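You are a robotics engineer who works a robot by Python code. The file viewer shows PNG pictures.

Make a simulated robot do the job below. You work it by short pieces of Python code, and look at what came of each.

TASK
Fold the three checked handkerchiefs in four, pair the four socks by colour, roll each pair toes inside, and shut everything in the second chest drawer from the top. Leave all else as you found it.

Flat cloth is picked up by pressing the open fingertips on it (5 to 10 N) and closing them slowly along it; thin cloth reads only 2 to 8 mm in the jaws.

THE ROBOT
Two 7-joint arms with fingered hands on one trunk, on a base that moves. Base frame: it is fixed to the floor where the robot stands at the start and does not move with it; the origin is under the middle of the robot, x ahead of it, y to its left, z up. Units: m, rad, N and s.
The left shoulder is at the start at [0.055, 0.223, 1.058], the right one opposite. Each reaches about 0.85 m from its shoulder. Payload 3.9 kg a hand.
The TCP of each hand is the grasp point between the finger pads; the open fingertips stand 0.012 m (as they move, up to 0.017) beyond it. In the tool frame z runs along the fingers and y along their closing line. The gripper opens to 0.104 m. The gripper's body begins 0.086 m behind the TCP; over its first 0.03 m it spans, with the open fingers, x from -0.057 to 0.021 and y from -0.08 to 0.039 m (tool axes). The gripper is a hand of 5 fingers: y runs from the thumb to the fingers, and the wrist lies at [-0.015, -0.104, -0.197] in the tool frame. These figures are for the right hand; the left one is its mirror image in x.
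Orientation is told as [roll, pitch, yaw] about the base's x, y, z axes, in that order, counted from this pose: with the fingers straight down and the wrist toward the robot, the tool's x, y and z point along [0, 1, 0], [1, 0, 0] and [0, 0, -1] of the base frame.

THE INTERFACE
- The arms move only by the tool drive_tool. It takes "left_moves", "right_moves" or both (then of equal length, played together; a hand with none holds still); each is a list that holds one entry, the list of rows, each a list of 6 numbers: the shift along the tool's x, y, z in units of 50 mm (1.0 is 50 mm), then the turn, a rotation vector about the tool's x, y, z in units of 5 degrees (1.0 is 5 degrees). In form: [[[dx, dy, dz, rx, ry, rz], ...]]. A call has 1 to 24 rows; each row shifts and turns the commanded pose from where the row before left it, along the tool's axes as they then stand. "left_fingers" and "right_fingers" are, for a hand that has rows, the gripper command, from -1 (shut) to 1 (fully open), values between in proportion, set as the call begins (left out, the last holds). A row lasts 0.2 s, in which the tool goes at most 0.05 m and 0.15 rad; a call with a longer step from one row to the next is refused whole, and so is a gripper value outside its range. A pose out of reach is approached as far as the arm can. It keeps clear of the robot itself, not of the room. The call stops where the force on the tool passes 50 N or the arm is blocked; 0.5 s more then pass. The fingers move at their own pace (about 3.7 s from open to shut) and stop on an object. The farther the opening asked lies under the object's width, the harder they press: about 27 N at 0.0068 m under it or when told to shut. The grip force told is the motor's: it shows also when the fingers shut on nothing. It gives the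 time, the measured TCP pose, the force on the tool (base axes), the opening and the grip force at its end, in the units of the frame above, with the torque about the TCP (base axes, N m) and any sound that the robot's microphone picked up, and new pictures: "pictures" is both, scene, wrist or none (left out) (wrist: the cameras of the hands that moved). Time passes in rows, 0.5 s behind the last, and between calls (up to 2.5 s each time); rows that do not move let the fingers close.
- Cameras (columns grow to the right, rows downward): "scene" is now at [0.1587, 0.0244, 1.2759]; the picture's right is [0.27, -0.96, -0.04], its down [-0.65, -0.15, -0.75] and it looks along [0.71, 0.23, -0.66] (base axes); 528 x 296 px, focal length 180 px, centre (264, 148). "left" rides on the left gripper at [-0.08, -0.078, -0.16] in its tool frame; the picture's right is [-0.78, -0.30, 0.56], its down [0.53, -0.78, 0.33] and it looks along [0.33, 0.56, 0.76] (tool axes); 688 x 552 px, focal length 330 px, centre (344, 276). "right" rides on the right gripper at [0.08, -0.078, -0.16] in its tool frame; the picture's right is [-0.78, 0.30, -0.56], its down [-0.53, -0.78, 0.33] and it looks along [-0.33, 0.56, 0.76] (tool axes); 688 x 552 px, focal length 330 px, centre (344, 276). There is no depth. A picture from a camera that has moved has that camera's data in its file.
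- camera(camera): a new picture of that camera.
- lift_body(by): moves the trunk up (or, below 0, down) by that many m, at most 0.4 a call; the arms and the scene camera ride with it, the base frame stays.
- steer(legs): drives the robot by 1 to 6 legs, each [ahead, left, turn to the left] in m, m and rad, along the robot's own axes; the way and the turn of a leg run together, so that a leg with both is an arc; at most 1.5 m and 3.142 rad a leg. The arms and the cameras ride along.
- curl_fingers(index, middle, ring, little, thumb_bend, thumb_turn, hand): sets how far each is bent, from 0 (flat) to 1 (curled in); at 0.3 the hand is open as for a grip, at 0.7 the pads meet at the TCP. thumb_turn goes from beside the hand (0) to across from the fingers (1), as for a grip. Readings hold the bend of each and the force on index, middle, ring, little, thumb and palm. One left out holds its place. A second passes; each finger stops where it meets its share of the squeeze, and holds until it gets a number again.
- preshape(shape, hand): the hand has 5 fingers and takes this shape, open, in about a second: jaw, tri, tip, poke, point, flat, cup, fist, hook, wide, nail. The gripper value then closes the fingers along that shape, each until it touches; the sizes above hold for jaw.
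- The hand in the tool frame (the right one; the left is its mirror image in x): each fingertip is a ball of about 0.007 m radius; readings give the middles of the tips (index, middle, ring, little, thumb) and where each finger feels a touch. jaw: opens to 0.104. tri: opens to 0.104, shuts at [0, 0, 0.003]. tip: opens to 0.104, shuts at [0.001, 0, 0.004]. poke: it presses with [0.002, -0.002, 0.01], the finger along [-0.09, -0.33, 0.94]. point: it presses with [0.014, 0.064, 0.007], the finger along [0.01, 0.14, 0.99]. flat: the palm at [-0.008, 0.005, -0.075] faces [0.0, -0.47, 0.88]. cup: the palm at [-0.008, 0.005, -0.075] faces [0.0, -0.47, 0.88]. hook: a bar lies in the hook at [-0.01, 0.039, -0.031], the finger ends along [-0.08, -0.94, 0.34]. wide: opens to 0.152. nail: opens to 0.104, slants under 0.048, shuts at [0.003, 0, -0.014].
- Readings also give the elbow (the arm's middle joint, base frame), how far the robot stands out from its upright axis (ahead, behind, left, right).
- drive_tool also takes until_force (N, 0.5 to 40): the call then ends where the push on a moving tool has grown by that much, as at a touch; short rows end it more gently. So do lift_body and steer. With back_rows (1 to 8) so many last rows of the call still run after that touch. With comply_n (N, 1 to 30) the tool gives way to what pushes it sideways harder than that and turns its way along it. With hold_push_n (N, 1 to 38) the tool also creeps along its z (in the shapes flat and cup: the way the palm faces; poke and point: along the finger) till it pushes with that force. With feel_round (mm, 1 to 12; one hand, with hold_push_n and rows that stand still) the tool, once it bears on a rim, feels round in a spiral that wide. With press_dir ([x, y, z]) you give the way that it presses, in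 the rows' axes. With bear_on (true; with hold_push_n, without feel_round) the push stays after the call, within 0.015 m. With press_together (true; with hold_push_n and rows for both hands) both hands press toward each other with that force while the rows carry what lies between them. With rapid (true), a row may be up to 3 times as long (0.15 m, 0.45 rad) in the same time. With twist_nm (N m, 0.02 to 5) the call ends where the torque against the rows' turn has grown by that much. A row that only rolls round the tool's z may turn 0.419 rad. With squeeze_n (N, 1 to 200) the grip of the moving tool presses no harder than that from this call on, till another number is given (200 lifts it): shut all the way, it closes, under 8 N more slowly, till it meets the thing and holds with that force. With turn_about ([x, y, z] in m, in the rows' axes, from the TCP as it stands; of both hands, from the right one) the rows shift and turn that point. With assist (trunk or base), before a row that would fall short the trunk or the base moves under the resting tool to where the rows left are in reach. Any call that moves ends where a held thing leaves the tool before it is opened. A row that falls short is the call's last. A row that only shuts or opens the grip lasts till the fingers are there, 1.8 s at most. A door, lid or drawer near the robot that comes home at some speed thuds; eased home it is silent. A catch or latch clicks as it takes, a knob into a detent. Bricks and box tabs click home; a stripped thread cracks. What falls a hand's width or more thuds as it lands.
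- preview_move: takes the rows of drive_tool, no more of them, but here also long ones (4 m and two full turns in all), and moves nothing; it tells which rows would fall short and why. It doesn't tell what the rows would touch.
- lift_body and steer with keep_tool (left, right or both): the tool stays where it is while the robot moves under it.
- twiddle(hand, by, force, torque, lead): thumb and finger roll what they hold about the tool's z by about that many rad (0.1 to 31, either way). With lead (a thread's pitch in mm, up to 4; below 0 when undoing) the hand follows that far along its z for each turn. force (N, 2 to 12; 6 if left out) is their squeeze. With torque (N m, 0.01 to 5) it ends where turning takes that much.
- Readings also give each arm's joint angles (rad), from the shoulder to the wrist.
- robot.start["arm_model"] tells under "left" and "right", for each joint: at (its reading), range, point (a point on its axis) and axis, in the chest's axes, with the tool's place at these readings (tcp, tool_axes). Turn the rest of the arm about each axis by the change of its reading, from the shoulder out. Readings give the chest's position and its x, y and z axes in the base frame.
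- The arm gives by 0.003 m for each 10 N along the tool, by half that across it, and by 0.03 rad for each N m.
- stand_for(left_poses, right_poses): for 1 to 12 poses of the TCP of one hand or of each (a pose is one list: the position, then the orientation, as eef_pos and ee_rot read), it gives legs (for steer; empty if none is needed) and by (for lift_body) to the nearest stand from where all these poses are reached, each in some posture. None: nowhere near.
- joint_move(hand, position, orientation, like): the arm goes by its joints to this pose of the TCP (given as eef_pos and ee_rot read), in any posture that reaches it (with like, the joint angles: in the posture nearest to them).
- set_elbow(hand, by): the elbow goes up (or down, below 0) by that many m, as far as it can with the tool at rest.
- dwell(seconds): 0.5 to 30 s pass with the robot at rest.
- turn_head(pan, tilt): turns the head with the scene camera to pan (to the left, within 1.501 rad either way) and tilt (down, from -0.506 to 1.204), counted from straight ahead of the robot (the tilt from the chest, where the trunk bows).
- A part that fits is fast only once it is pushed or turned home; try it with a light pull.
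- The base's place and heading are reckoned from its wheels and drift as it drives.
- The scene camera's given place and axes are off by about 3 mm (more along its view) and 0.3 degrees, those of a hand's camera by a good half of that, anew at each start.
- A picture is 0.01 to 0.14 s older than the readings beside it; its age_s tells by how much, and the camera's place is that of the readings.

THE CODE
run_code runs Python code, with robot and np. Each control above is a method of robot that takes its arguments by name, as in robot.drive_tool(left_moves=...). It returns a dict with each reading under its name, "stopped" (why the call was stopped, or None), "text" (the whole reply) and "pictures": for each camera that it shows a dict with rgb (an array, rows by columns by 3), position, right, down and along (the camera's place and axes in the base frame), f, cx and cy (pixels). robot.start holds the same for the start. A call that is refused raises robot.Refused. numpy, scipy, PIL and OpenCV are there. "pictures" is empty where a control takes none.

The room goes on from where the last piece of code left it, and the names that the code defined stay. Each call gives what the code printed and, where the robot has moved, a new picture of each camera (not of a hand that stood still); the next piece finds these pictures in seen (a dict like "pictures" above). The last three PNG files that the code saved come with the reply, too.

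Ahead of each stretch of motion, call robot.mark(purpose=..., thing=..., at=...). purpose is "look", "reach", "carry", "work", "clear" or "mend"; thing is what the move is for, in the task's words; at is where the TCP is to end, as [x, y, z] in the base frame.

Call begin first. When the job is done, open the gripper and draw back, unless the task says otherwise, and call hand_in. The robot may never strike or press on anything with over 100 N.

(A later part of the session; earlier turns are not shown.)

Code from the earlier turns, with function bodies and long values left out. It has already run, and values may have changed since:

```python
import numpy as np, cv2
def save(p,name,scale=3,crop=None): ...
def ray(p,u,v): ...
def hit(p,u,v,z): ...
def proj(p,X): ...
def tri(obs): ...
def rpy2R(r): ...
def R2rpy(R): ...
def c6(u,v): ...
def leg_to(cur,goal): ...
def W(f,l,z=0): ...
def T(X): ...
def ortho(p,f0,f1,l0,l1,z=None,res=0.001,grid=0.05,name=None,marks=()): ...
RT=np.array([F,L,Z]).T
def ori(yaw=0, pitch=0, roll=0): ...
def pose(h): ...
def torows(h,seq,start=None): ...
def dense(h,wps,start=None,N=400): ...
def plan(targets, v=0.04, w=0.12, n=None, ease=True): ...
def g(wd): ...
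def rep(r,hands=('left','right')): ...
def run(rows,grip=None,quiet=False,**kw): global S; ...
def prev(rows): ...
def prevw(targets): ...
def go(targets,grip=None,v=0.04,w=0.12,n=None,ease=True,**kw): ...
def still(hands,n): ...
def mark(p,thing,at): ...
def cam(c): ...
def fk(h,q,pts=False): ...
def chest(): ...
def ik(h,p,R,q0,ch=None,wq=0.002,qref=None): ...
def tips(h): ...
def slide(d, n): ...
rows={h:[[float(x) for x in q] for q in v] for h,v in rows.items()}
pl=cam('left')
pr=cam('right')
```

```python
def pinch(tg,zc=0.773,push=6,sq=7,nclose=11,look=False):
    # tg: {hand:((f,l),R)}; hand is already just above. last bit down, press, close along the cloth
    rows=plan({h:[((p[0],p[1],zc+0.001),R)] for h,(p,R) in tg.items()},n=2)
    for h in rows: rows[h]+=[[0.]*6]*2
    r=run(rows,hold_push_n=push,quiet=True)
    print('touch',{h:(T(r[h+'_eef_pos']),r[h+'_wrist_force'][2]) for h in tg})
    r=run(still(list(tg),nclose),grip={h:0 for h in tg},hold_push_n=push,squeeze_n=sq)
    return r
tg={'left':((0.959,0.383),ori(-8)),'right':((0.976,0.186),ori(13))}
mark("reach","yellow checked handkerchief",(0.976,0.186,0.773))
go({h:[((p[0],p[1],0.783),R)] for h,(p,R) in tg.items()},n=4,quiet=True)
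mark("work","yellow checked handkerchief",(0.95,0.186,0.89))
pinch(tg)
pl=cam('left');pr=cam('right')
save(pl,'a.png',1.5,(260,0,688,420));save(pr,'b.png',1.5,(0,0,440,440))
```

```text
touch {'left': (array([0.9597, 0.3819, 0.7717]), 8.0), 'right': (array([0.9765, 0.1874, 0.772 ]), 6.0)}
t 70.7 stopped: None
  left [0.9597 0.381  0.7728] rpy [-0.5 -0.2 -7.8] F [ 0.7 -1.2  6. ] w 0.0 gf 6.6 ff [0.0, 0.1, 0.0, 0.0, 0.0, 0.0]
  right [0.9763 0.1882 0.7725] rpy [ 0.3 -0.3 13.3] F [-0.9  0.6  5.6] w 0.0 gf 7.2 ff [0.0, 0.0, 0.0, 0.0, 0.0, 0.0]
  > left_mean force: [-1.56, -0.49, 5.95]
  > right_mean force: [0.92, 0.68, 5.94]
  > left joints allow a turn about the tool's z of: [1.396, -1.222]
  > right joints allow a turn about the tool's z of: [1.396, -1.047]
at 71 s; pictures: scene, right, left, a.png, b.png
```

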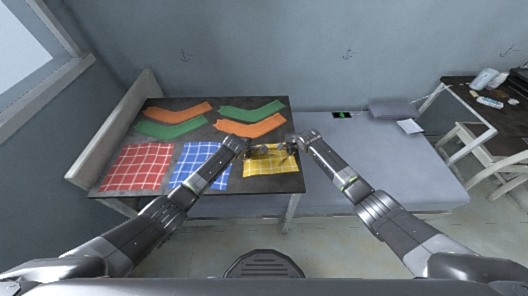

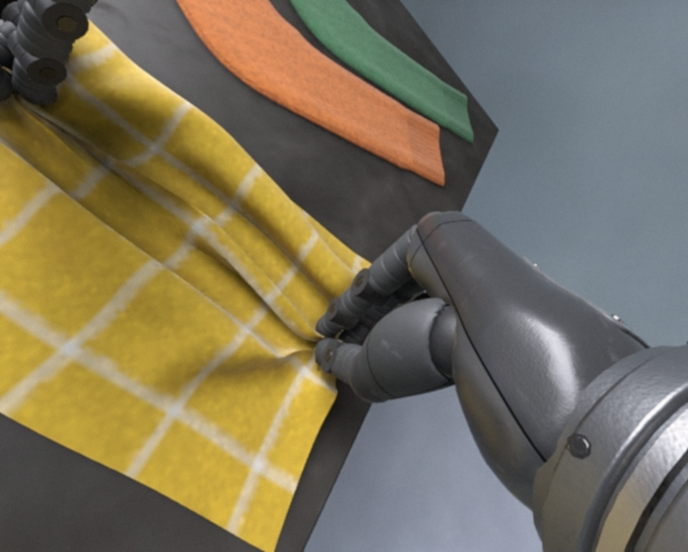

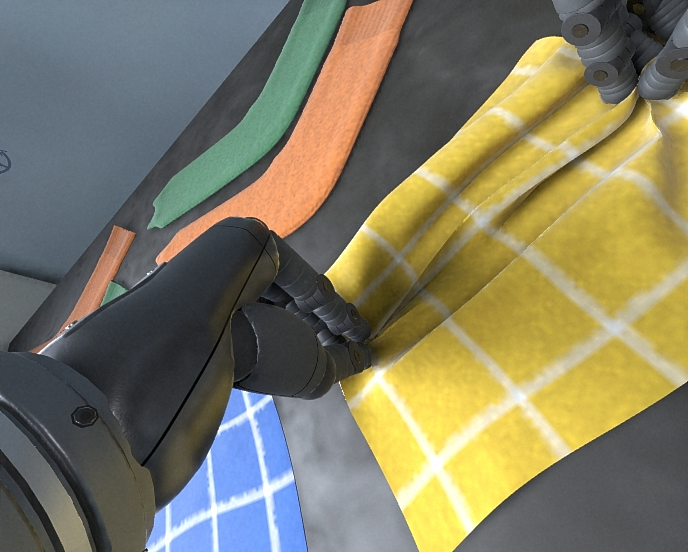

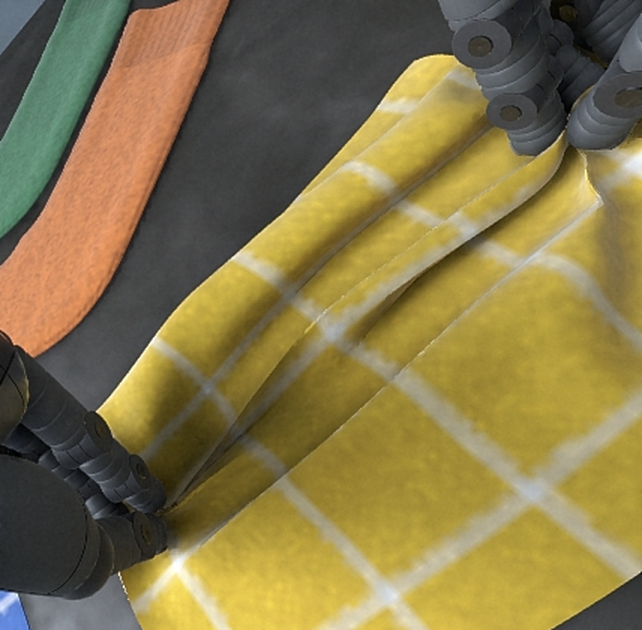

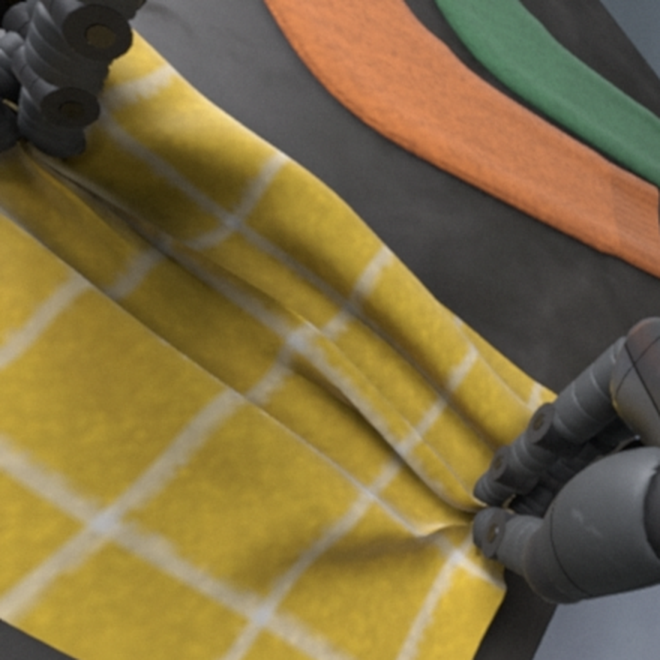

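```python
r=go({'left':[((0.957,0.383,0.81),ori(-8)),((0.955,0.385,0.895),ori(-10,15))],'right':[((0.970,0.186,0.81),ori(13)),((0.955,0.187,0.895),ori(12,15))]},v=0.016)
pl=cam('left');pr=cam('right');ps=cam('scene')
save(ps,'a.png',8,(215,110,325,200))
```

```text
t 73.1 stopped: None
  left [0.9545 0.3857 0.8901] rpy [  0.2 -14.5 -10. ] F [-0.9 -2.4 -0.2] w 0.0 gf 7.5 ff [0.1, 0.0, 0.1, 0.0, 0.0, 0.1]
  right [0.9547 0.1855 0.8915] rpy [  0.  -14.9  11.9] F [ 0.1  2.4 -0.4] w 0.0 gf 7.0 ff [0.0, 0.0, 0.0, 0.0, 0.0, 0.0]
  > left joints allow a turn about the tool's z of: [2.793, -1.222]
  > right joints allow a turn about the tool's z of: [1.571, -3.316]
at 73 s; pictures: scene, right, left, a.png
```

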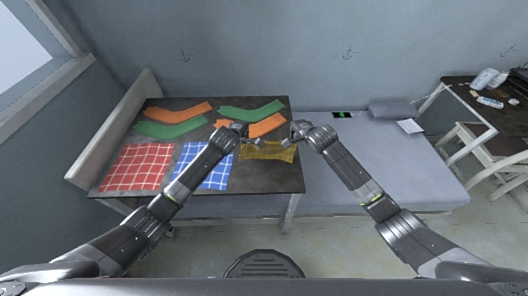

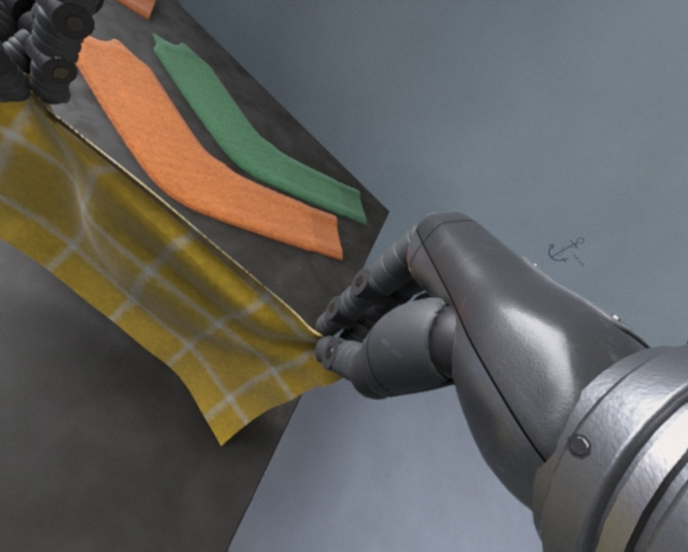

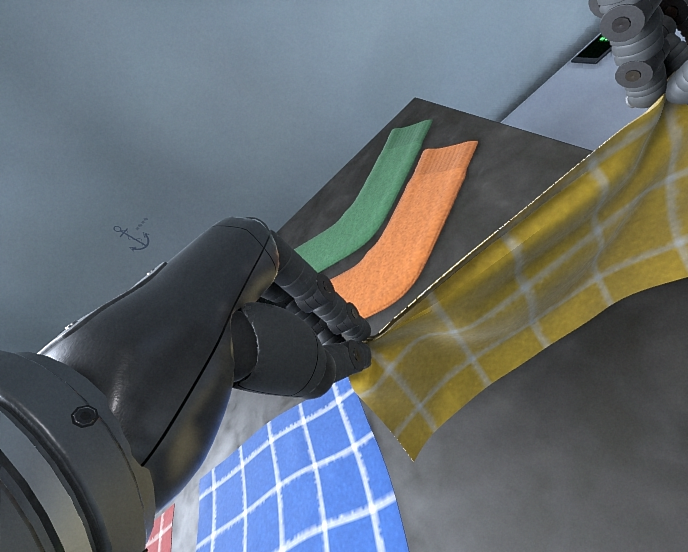

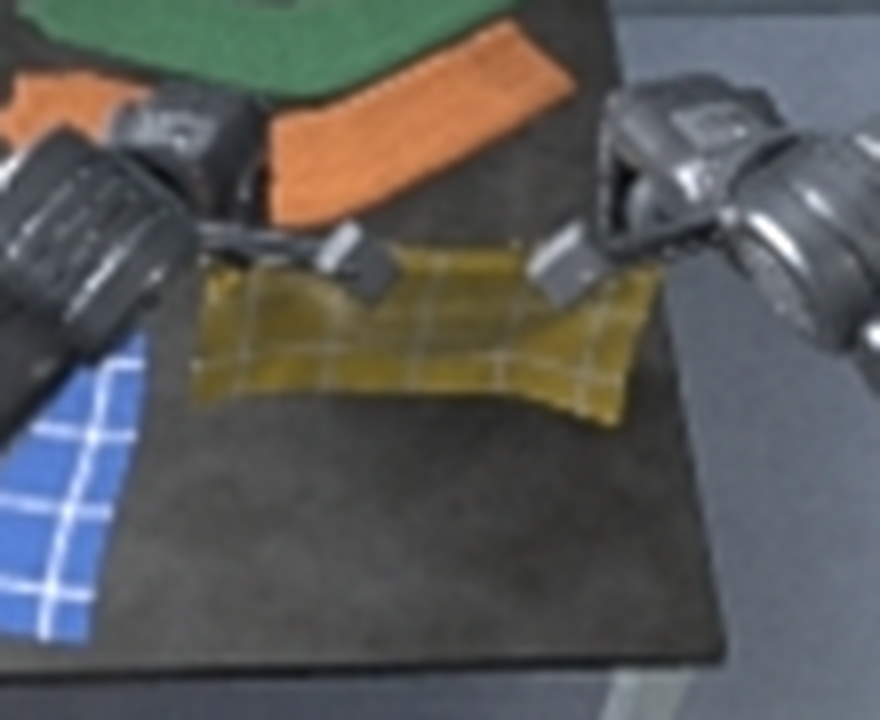

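```python
mark("work","yellow checked handkerchief",(0.818,0.19,0.783))
r=go({'left':[((0.925,0.385,0.872),ori(-10,20)),((0.865,0.386,0.815),ori(-11,28)),((0.818,0.386,0.783),ori(-12,30))],'right':[((0.925,0.189,0.872),ori(12,20)),((0.865,0.190,0.815),ori(12,28)),((0.818,0.190,0.783),ori(12,30))]},v=0.014)
mark("clear","yellow checked handkerchief",(0.80,0.19,0.83))
r=run(still(['left','right'],2),grip={'left':0.018,'right':0.018},quiet=True)
r=go({'left':[((0.803,0.388,0.805),ori(-12,30)),((0.80,0.40,0.84),ori(-12,22))],'right':[((0.803,0.19,0.805),ori(12,30)),((0.80,0.19,0.84),ori(18,22))]},v=0.02)
pl=cam('left');pr=cam('right');ps=cam('scene')
ortho(pl,0.76,1.0,0.12,0.47,res=0.0005,name='a.png');ortho(pr,0.76,1.0,0.12,0.47,res=0.0005,name='b.png')
```

```text
t 77.6 stopped: None
  left [0.8188 0.387  0.783 ] rpy [  0.1 -30.2 -12. ] F [-1.9 -0.6 -0.2] w 0.0 gf 7.2 ff [0.1, 0.0, 0.1, 0.0, 0.1, 0.0]
  right [0.8178 0.1902 0.7825] rpy [ -0.4 -29.8  12.1] F [ 0.1  0.3 -0.2] w 0.0 gf 7.2 ff [0.0, 0.0, 0.0, 0.0, 0.1, 0.1]
  > left joints allow a turn about the tool's z of: [1.92, -0.524]
  > right joints allow a turn about the tool's z of: [0.349, -1.92]
t 80.3 stopped: None
  left [0.8    0.3998 0.8395] rpy [ -0.1 -22.2 -12. ] F [-1.3 -0.3  0.3] w 0.0189 gf 0.1 ff [0.1, 0.0, 0.1, 0.0, 0.1, 0.0]
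  right [0.7994 0.1894 0.8395] rpy [  0.3 -22.4  17.8] F [-0.   0.2  0. ] w 0.0202 gf 0.0 ff [0.0, 0.0, 0.0, 0.0, 0.1, 0.0]
  > left joints allow a turn about the tool's z of: [5.236, -0.698]
  > right joints allow a turn about the tool's z of: [0.873, -1.047]
at 80 s; pictures: scene, right, left, a.png, b.png
```

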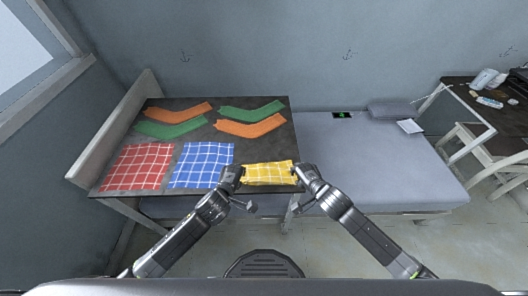

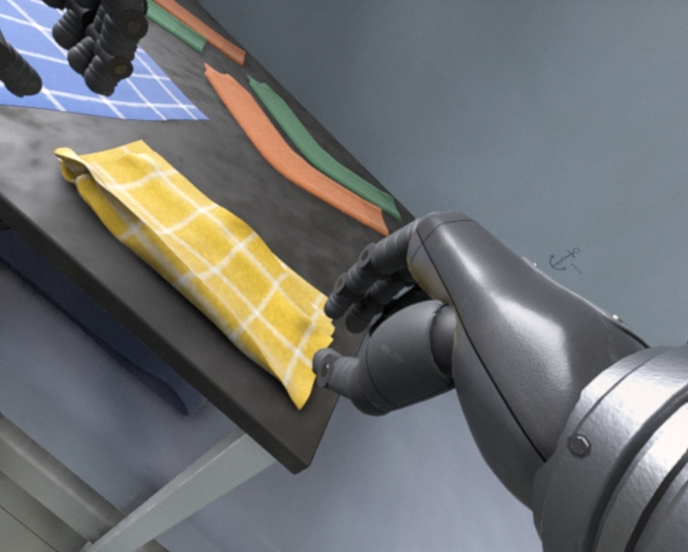

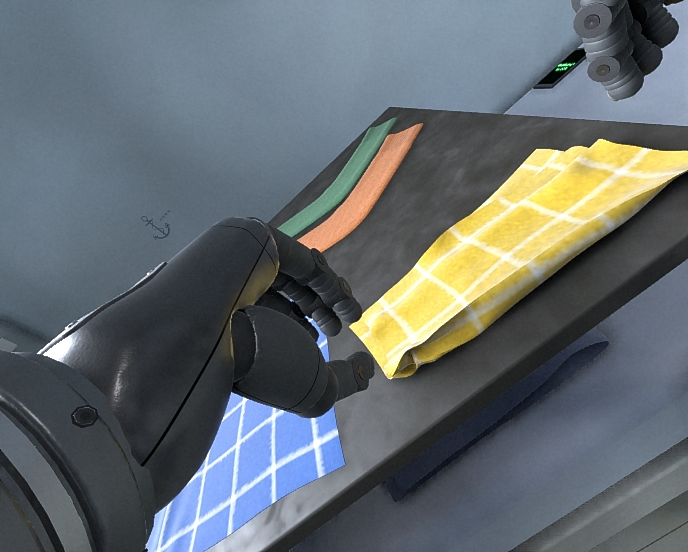

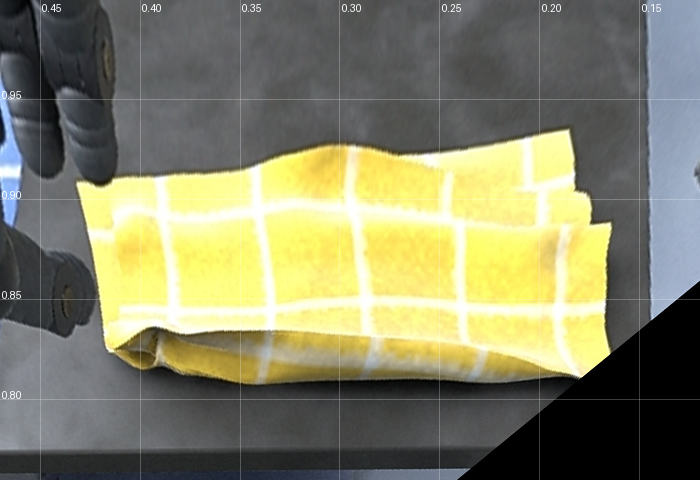

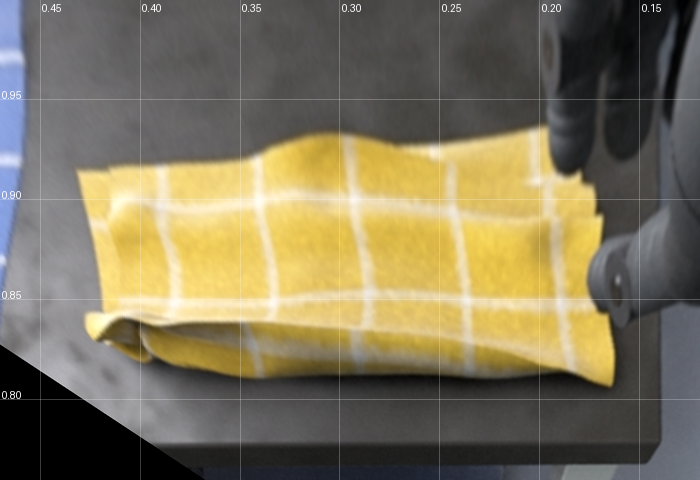

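```python
def tgt2(fn,ff,ln,lf,z,near='right'):
    if near=='right': return {'right':((fn,ln,z),ori(90,0,-9)),'left':((ff,lf,z),ori(-90,0,-4))}
    return {'left':((fn,ln,z),ori(-90,0,9)),'right':((ff,lf,z),ori(90,0,4))}
for near in ('right','left'):
    seq=[tgt2(0.828,0.908,0.291,0.299,z,near) for z in (0.81,0.773,0.89)]+[tgt2(0.828,0.908,0.18,0.18,0.78,near)]
    t={h:[((0.86,0.42 if h=='left' else 0.17,0.84),ori(-50 if h=='left' else 50))]+[s_[h] for s_ in seq] for h in ('left','right')}
    print({h:np.round(RT.T@seq[0][h][1][:,2],2) for h in t})
    prevw(t)
```

```text
{'left': array([-0.07, -0.  , -1.  ]), 'right': array([ 0.16, -0.  , -0.99])}
5 rows: left hand would fall short: row 5 (row 5: the arm is stretched; short by 0.031 m and 0.0 rad; the last pose is in reach with the trunk moved by -0.15 m; with assist the robot looks for a place from which the rows are in reach)
left fingertips at the last pose, as now bent (base frame): [[-0.022, -0.915, 0.776], [-0.026, -0.932, 0.775], [-0.029, -0.948, 0.778], [-0.035, -0.963, 0.789], [0.009, -0.928, 0.777]]
right fingertips at the last pose, as now bent (base frame): [[0.025, -0.846, 0.775], [0.022, -0.862, 0.779], [0.02, -0.878, 0.784], [0.019, -0.89, 0.799], [-0.008, -0.844, 0.778]]
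{'left': array([ 0.16,  0.  , -0.99]), 'right': array([-0.07,  0.  , -1.  ])}
5 rows: every row is in reach
left fingertips at the last pose, as now bent (base frame): [[-0.006, -0.838, 0.775], [-0.009, -0.854, 0.778], [-0.012, -0.869, 0.784], [-0.018, -0.882, 0.798], [0.025, -0.85, 0.777]]
right fingertips at the last pose, as now bent (base frame): [[0.009, -0.923, 0.777], [0.006, -0.94, 0.776], [0.003, -0.957, 0.777], [0.002, -0.972, 0.789], [-0.024, -0.922, 0.778]]
at 80 s; pictures: scene
```

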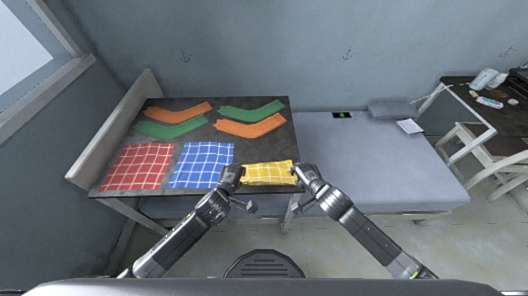

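```python
mark("reach","yellow checked handkerchief",(0.908,0.299,0.79))
s1=tgt2(0.826,0.910,0.291,0.299,0.795,'left')
r=go({'left':[((0.815,0.39,0.835),ori(-62,5,5)),((0.822,0.33,0.81),s1['left'][1]),s1['left']],'right':[((0.88,0.19,0.835),ori(65,5,3)),((0.912,0.25,0.81),s1['right'][1]),s1['right']]},grip={'left':0.046,'right':0.046},v=0.03,w=0.14)
print(tips('left'),tips('right'))
pl=cam('left');pr=cam('right');ps=cam('scene')
ortho(pl,0.76,1.0,0.12,0.47,res=0.0005,name='a.png');ortho(pr,0.76,1.0,0.12,0.47,res=0.0005,name='b.png')
save(ps,'c.png',6,(200,110,340,230))
```

```text
t 84.3 stopped: None
  left [0.8254 0.2911 0.7945] rpy [  8.9   0.  -90.2] F [ 0.  -0.2  0.1] w 0.0451 gf 0.0 ff [0.0, 0.0, 0.1, 0.0, 0.1, 0.0]
  right [0.9114 0.3    0.7942] rpy [ 4.2  0.2 89.8] F [ 0.2 -0.1  0. ] w 0.0469 gf 0.0 ff [0.0, 0.0, 0.0, 0.0, 0.1, 0.0]
  > left joints allow a turn about the tool's z of: [1.571, -2.094]
  > right joints allow a turn about the tool's z of: [1.571, -0.175]
[[0.8198 0.2612 0.7896]
 [0.8373 0.2608 0.7921]
 [0.8517 0.2612 0.7987]
 [0.8666 0.258  0.8131]
 [0.8264 0.3217 0.7918]] [[0.9052 0.3296 0.7905]
 [0.9228 0.3303 0.7909]
 [0.9389 0.3295 0.7905]
 [0.9554 0.3325 0.8034]
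 [0.9114 0.2695 0.7934]]
at 84 s; pictures: scene, right, left, a.png, b.png, c.png
```

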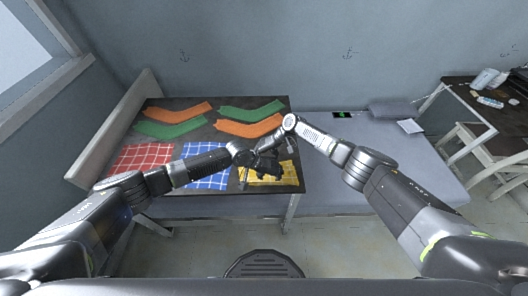

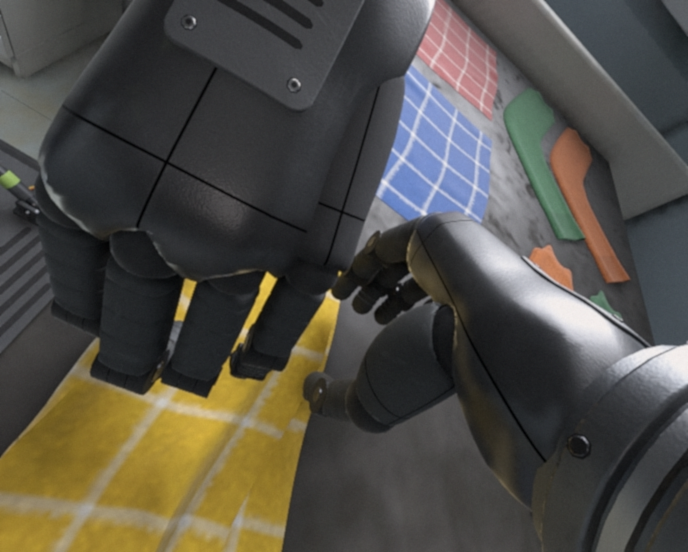

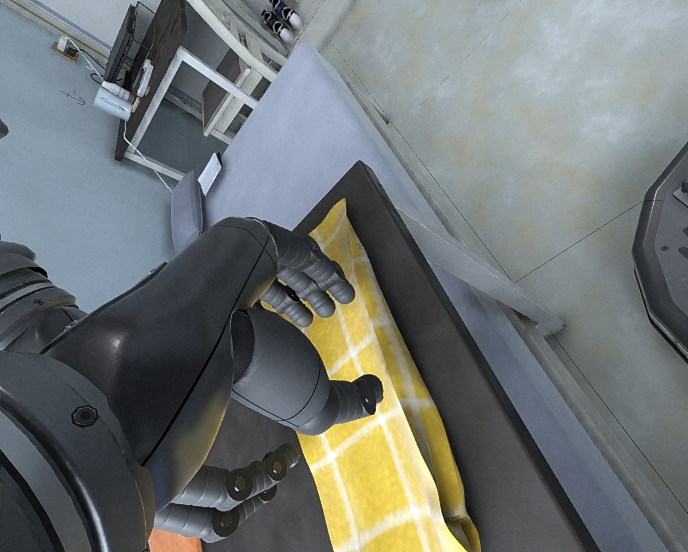

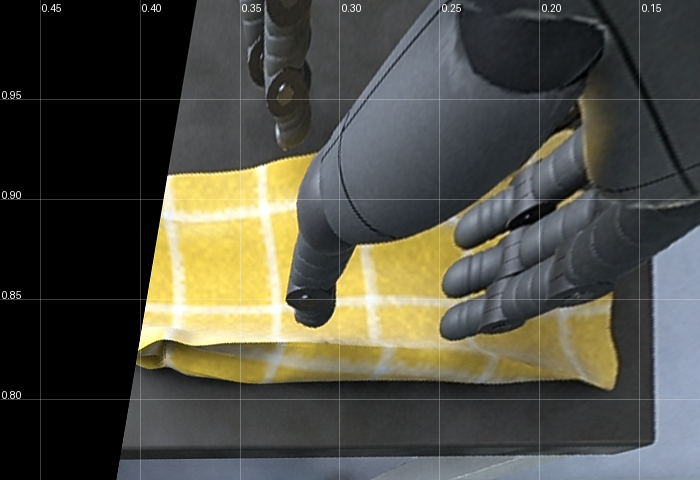

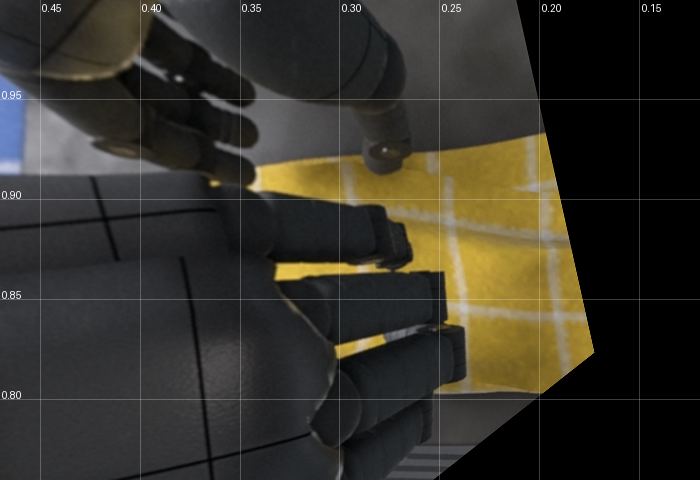

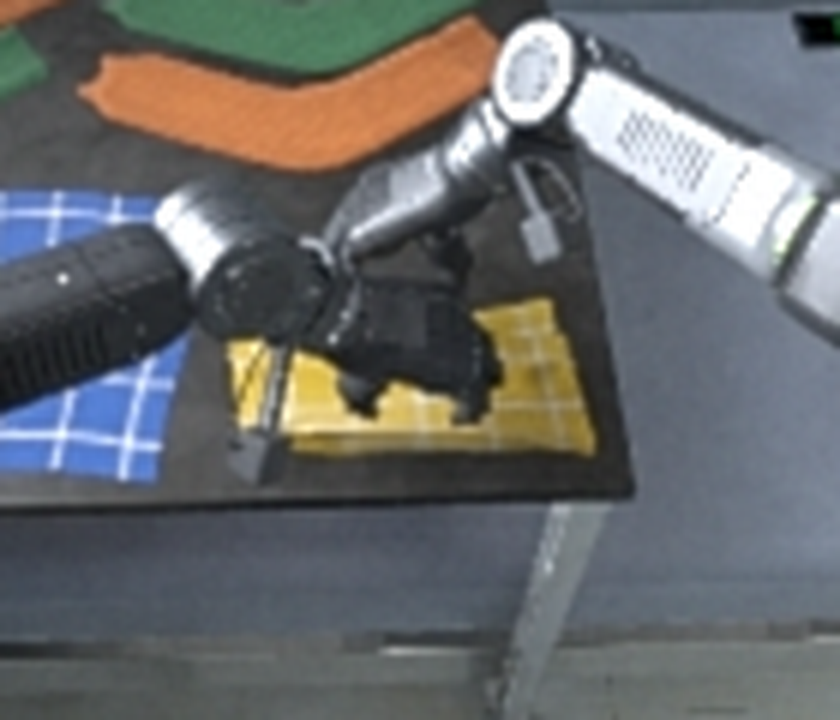

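```python
RL,RR=ori(-90,2,8),ori(90,2,3)
tg={'left':((0.822,0.290),RL),'right':((0.899,0.297),RR)}
go({h:[((p[0],p[1],0.784),R)] for h,(p,R) in tg.items()},n=2,quiet=True)
mark("work","yellow checked handkerchief",(0.90,0.297,0.89))
pinch(tg,zc=0.774,nclose=10)
save(cam('left'),'a.png',1.5,(200,150,600,552))
r=go({'left':[((0.823,0.291,0.81),RL),((0.826,0.297,0.892),RL)],'right':[((0.899,0.296,0.81),RR),((0.901,0.297,0.892),RR)]},v=0.016)
pl=cam('left');pr=cam('right');ps=cam('scene')
save(ps,'c.png',6,(200,110,340,230))
```

```text
touch {'left': (array([0.8235, 0.2889, 0.7727]), 7.7), 'right': (array([0.8988, 0.2976, 0.7736]), 7.1)}
t 91.5 stopped: None
  left [0.8244 0.2888 0.7738] rpy [  8.   -2.4 -89.6] F [ 0.1 -0.4  7. ] w 0.0 gf 7.0 ff [0.0, 0.0, 0.0, 0.1, 1.0, 0.0]
  right [0.8988 0.2981 0.7737] rpy [ 2.8 -2.  90.2] F [ 0.3 -0.1  5.8] w 0.0 gf 6.7 ff [0.0, 0.0, 0.0, 0.0, 0.1, 0.0]
  > left_mean force: [-0.86, -0.24, 6.01]
  > left_touch: [-, -, -, -, [-0.0023, -0.0153, 0.0126]]
  > right_mean force: [0.0, -0.15, 6.12]
  > left joints allow a turn about the tool's z of: [1.571, -1.92]
  > right joints allow a turn about the tool's z of: [1.745, -0.175]
t 93.8 stopped: None
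  left [0.8245 0.297  0.8889] rpy [  7.8  -1.8 -90.2] F [ 1.1 -0.7  0.3] w 0.0 gf 2.5 ff [0.0, 0.1, 0.0, 0.0, 0.1, 0.0]
  right [0.9005 0.2955 0.8891] rpy [ 2.9 -1.9 90.2] F [-0.8  0.5 -0.1] w 0.0 gf 7.2 ff [0.0, 0.0, 0.0, 0.0, 0.1, 0.1]
  > left joints allow a turn about the tool's z of: [1.745, -2.443]
  > right joints allow a turn about the tool's z of: [1.745, -0.698]
at 94 s; pictures: scene, right, left, a.png, c.png
```

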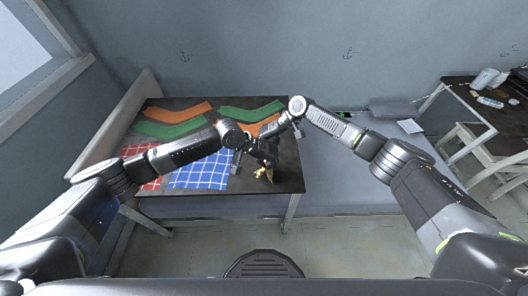

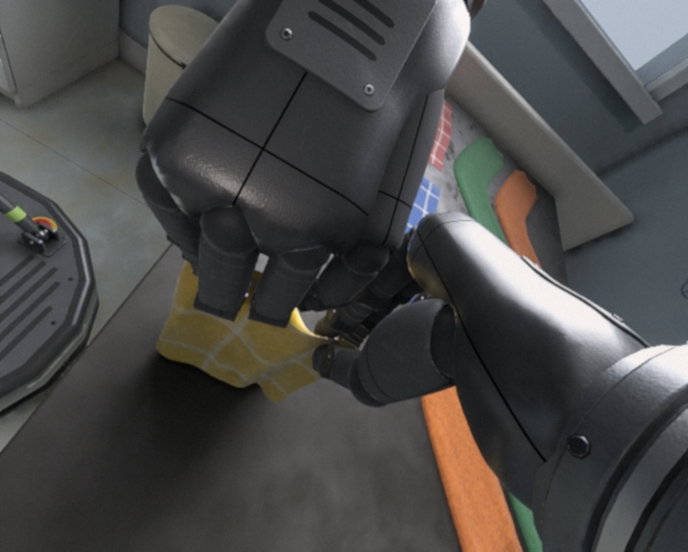

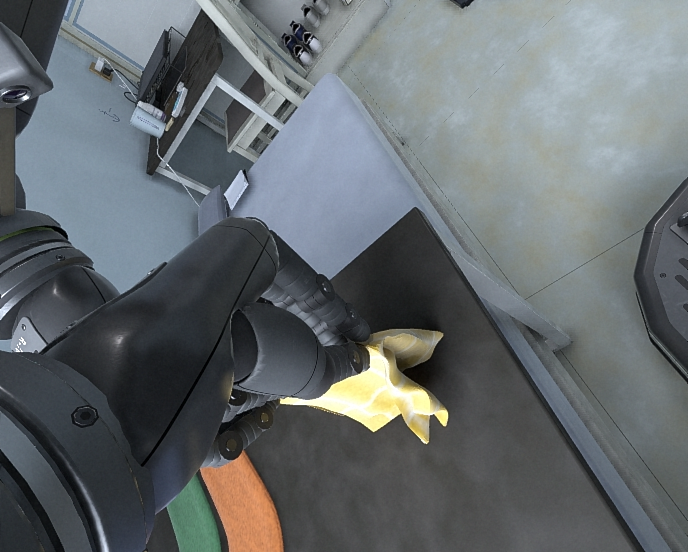

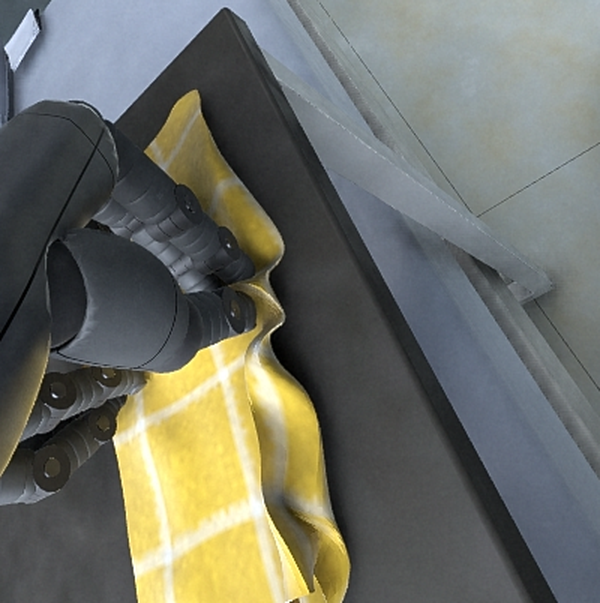

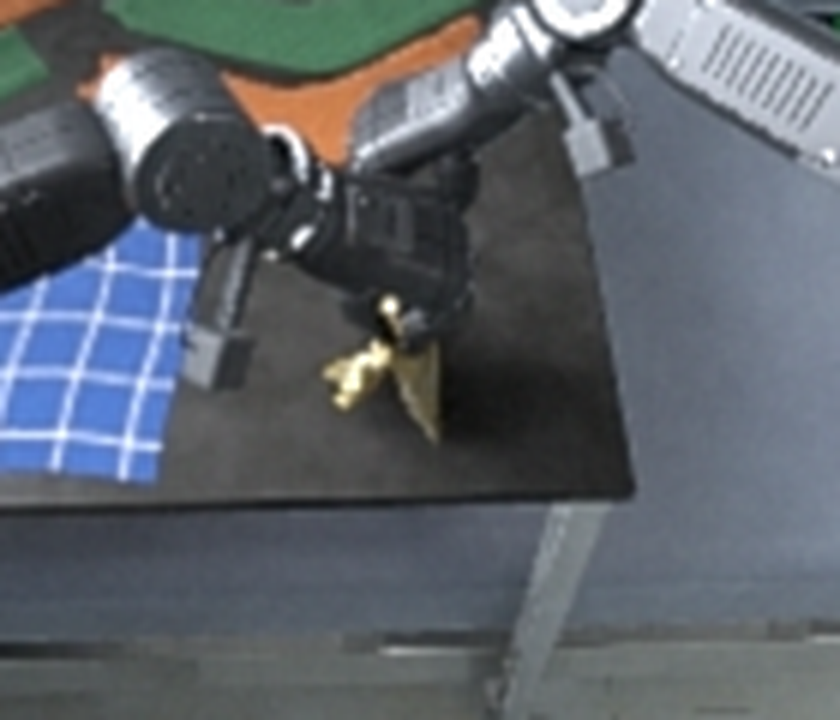

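```python
save(pl,'a.png',4,(240,280,480,480));save(pr,'b.png',4,(130,230,380,430))
print(tips('left'),tips('right'))
print(T(pl['position']),T(pr['position']),T(ps['position']))
for n,(a,b) in {'nearR':((444,333),(200+437/6,110+443/6)),'nearL':((447,424),(200+345/6,110+410/6))}.items():
    X,e=tri([(pl,*a),(ps,*b)]);print(n,T(X),e)
X,e=tri([(pl,444,333),(pr,157,350)]);print(T(X),e)
```

```text
[[0.8191 0.2948 0.8835]
 [0.8356 0.2955 0.8861]
 [0.8519 0.2969 0.8928]
 [0.8655 0.2971 0.9066]
 [0.826  0.3075 0.8844]] [[0.8928 0.2961 0.8861]
 [0.9109 0.298  0.8845]
 [0.9281 0.2956 0.8877]
 [0.9441 0.2971 0.8983]
 [0.9003 0.2812 0.8857]]
[0.722  0.3802 1.0327] [0.8281 0.2123 1.0492] [0.4666 0.3183 1.462 ]
nearR [0.8178 0.2743 0.7621] [array([-3.9, -0.1]), array([-0.3,  0.7])]
nearL [0.8534 0.3391 0.7518] [array([-1.4, -0.1]), array([-0.1,  0.2])]
[0.8159 0.2758 0.7604] [array([-0.4,  0.7]), array([-1.1,  0.1])]
at 94 s; pictures: a.png, b.png
```

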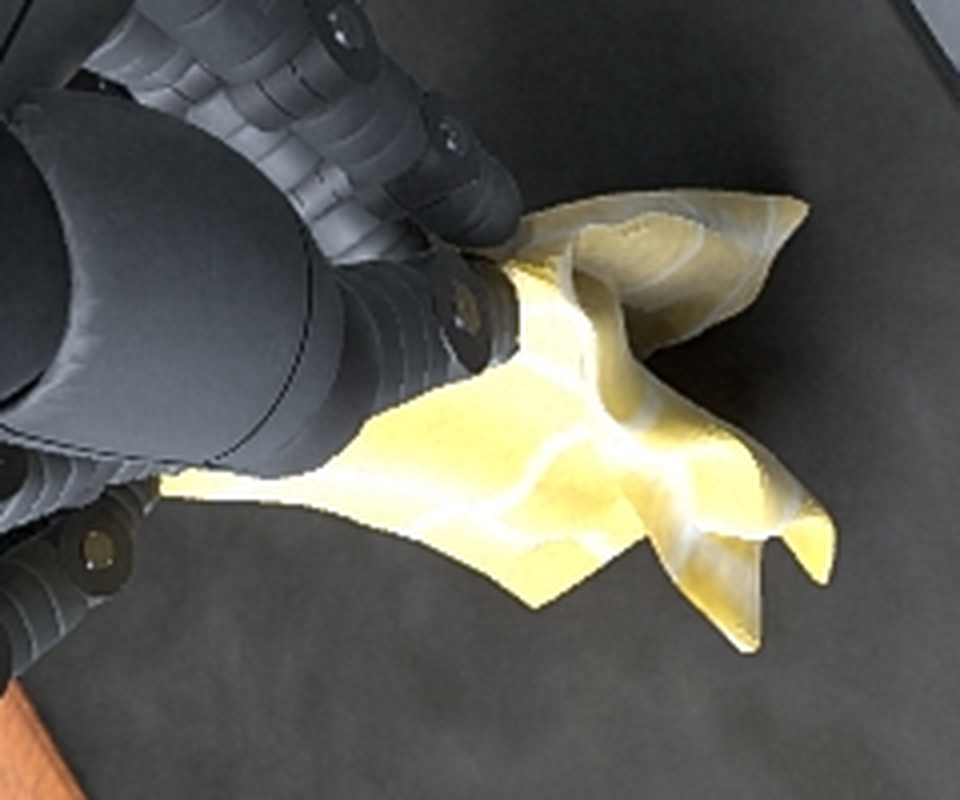

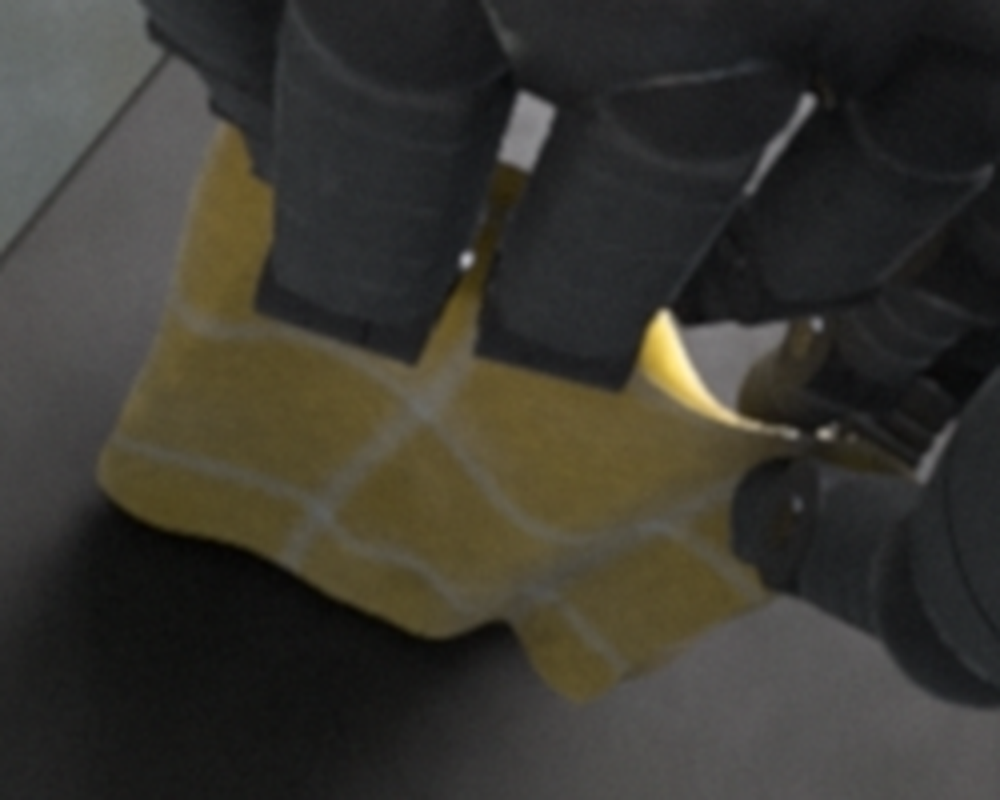

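```python
mark("work","yellow checked handkerchief",(0.90,0.178,0.782))
r=go({'left':[((0.826,0.305,0.905),RL)],'right':[((0.901,0.305,0.905),RR)]},n=2,quiet=True)
save(cam('left'),'a.png',4,(240,280,480,480))
r=go({'left':[((0.826,0.28,0.88),RL),((0.826,0.225,0.82),ori(-90,-5,8)),((0.826,0.178,0.782),ori(-90,-8,8))],'right':[((0.901,0.28,0.88),RR),((0.901,0.225,0.82),ori(90,8,3)),((0.901,0.178,0.782),ori(90,12,3))]},v=0.014)
pl=cam('left');pr=cam('right');ps=cam('scene')
save(pl,'b.png',3,(200,250,500,552));save(ps,'c.png',6,(200,110,340,230))
```

```text
t 100.0 stopped: None
  left [0.8277 0.1781 0.783 ] rpy [  8.3   7.6 -89.8] F [-0.2 -0.4  0.4] w 0.0 gf 3.2 ff [0.0, 0.0, 0.1, 0.1, 0.0, 0.0]
  right [0.8999 0.1784 0.7819] rpy [  3.4 -12.   89.9] F [-0.3  0.3  0.5] w 0.0 gf 7.0 ff [0.1, 0.1, 0.0, 0.1, 0.0, 0.0]
  > left joints allow a turn about the tool's z of: [0.698, -1.396]
  > right joints allow a turn about the tool's z of: [0.873, -0.175]
at 100 s; pictures: scene, right, left, a.png, b.png, c.png
```

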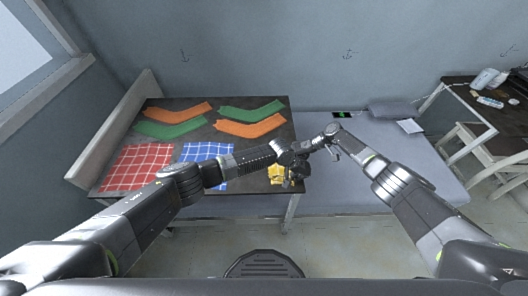

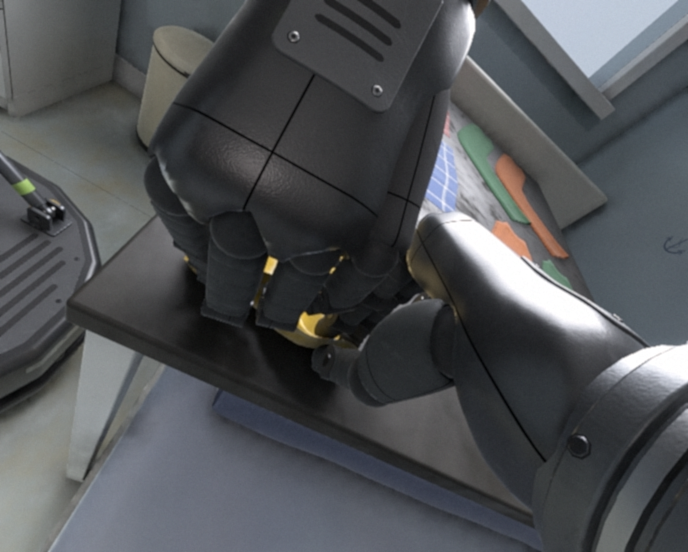

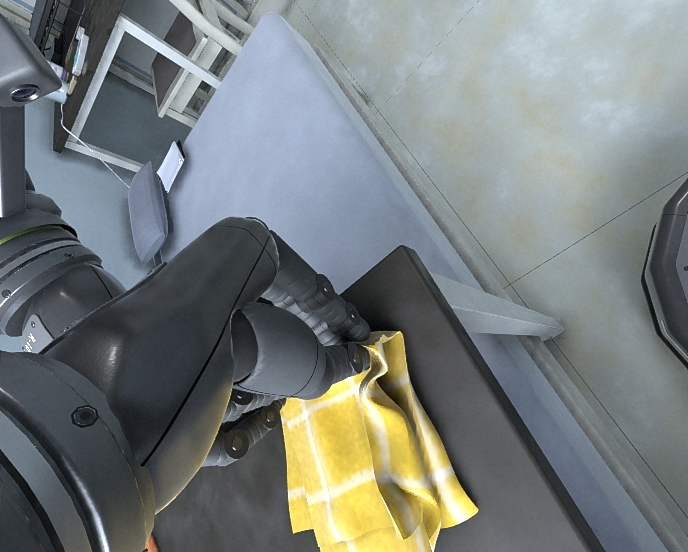

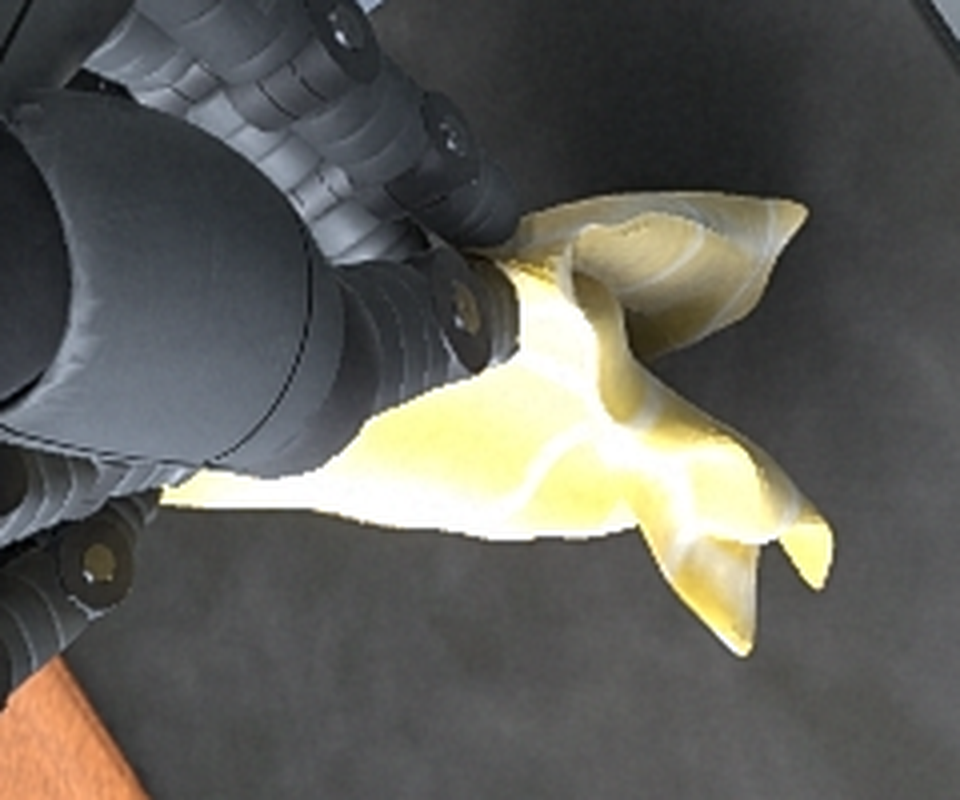

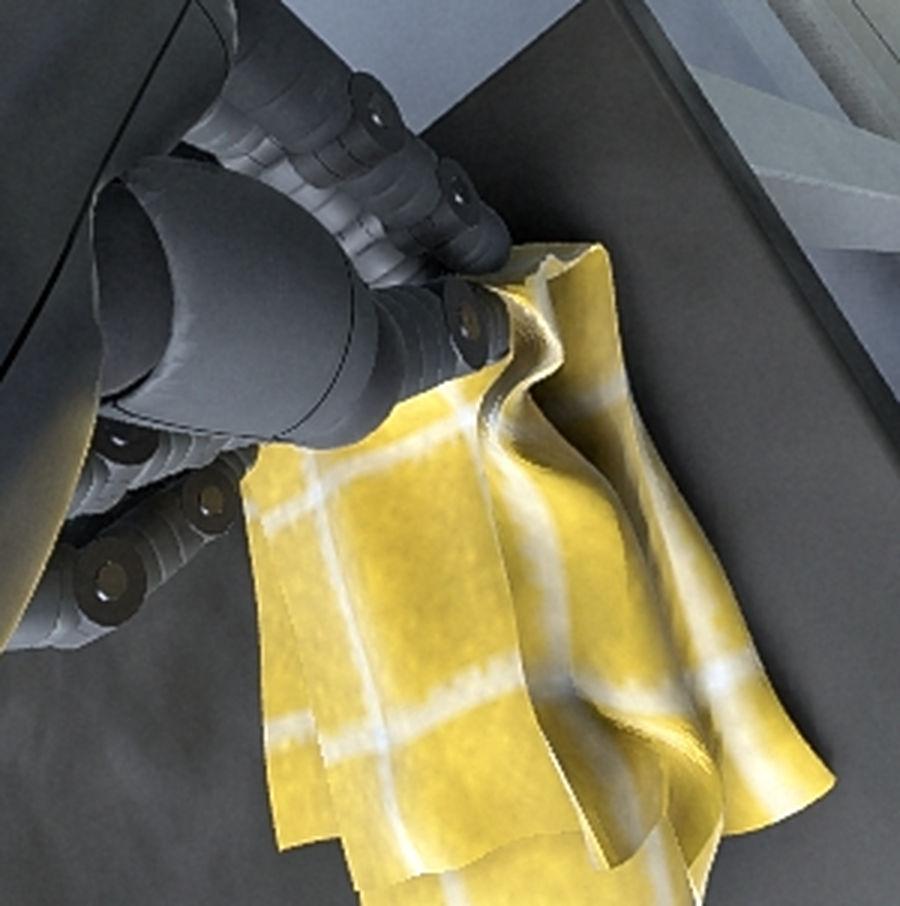

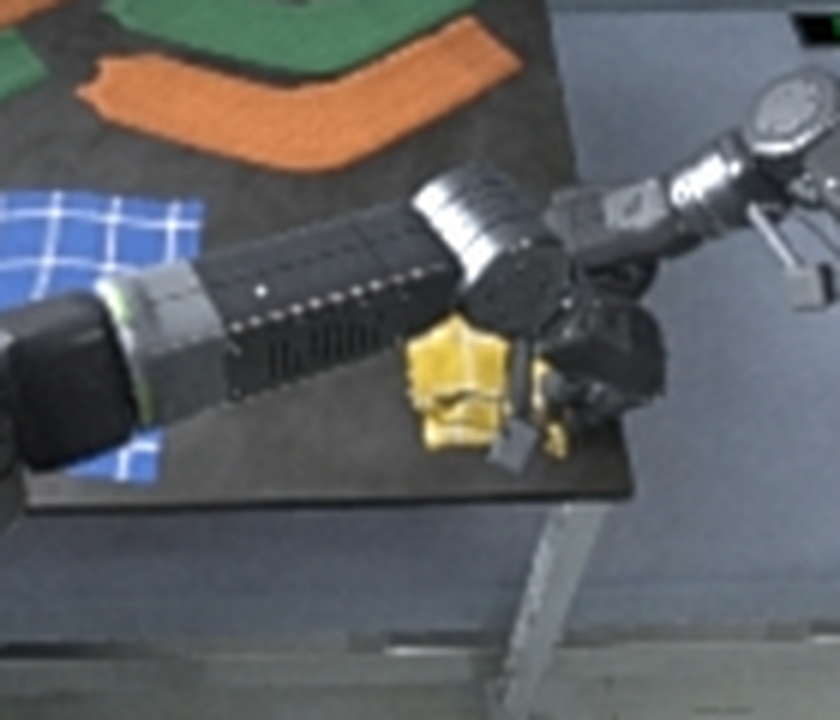

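```python
mark("clear","yellow checked handkerchief",(0.92,0.2,0.86))
r=run(still(['left','right'],2),grip={'left':0.018,'right':0.018},quiet=True)
r=go({'left':[((0.824,0.176,0.82),ori(-90,-5,8)),((0.84,0.30,0.855),ori(-70,0,5)),((0.90,0.43,0.86),ori(-12))],'right':[((0.903,0.172,0.82),ori(90,10,3)),((0.915,0.16,0.855),ori(70,5,2)),((0.90,0.20,0.86),ori(12))]},v=0.03,w=0.14)
pl=cam('left');pr=cam('right');ps=cam('scene')
ortho(pl,0.76,1.0,0.12,0.47,res=0.0005,name='a.png');ortho(pr,0.76,1.0,0.12,0.47,res=0.0005,name='b.png');ortho(ps,0.7,1.5,0.05,1.15,name='c.png')
```

```text
t 105.5 stopped: None
  left [0.8998 0.4298 0.8607] rpy [  0.2  -0.2 -12. ] F [ 0.1 -0.1  0.3] w 0.0185 gf 0.1 ff [0.1, 0.1, 0.1, 0.1, 0.0, 0.0]
  right [0.9002 0.2    0.86  ] rpy [ 0.1 -0.5 12.1] F [0.3 0.1 0.1] w 0.0165 gf 0.0 ff [0.0, 0.0, 0.0, 0.0, 0.1, 0.1]
  > left joints allow a turn about the tool's z of: [2.618, -1.396]
  > right joints allow a turn about the tool's z of: [2.618, -2.443]
at 106 s; pictures: scene, right, left, a.png, b.png, c.png
```

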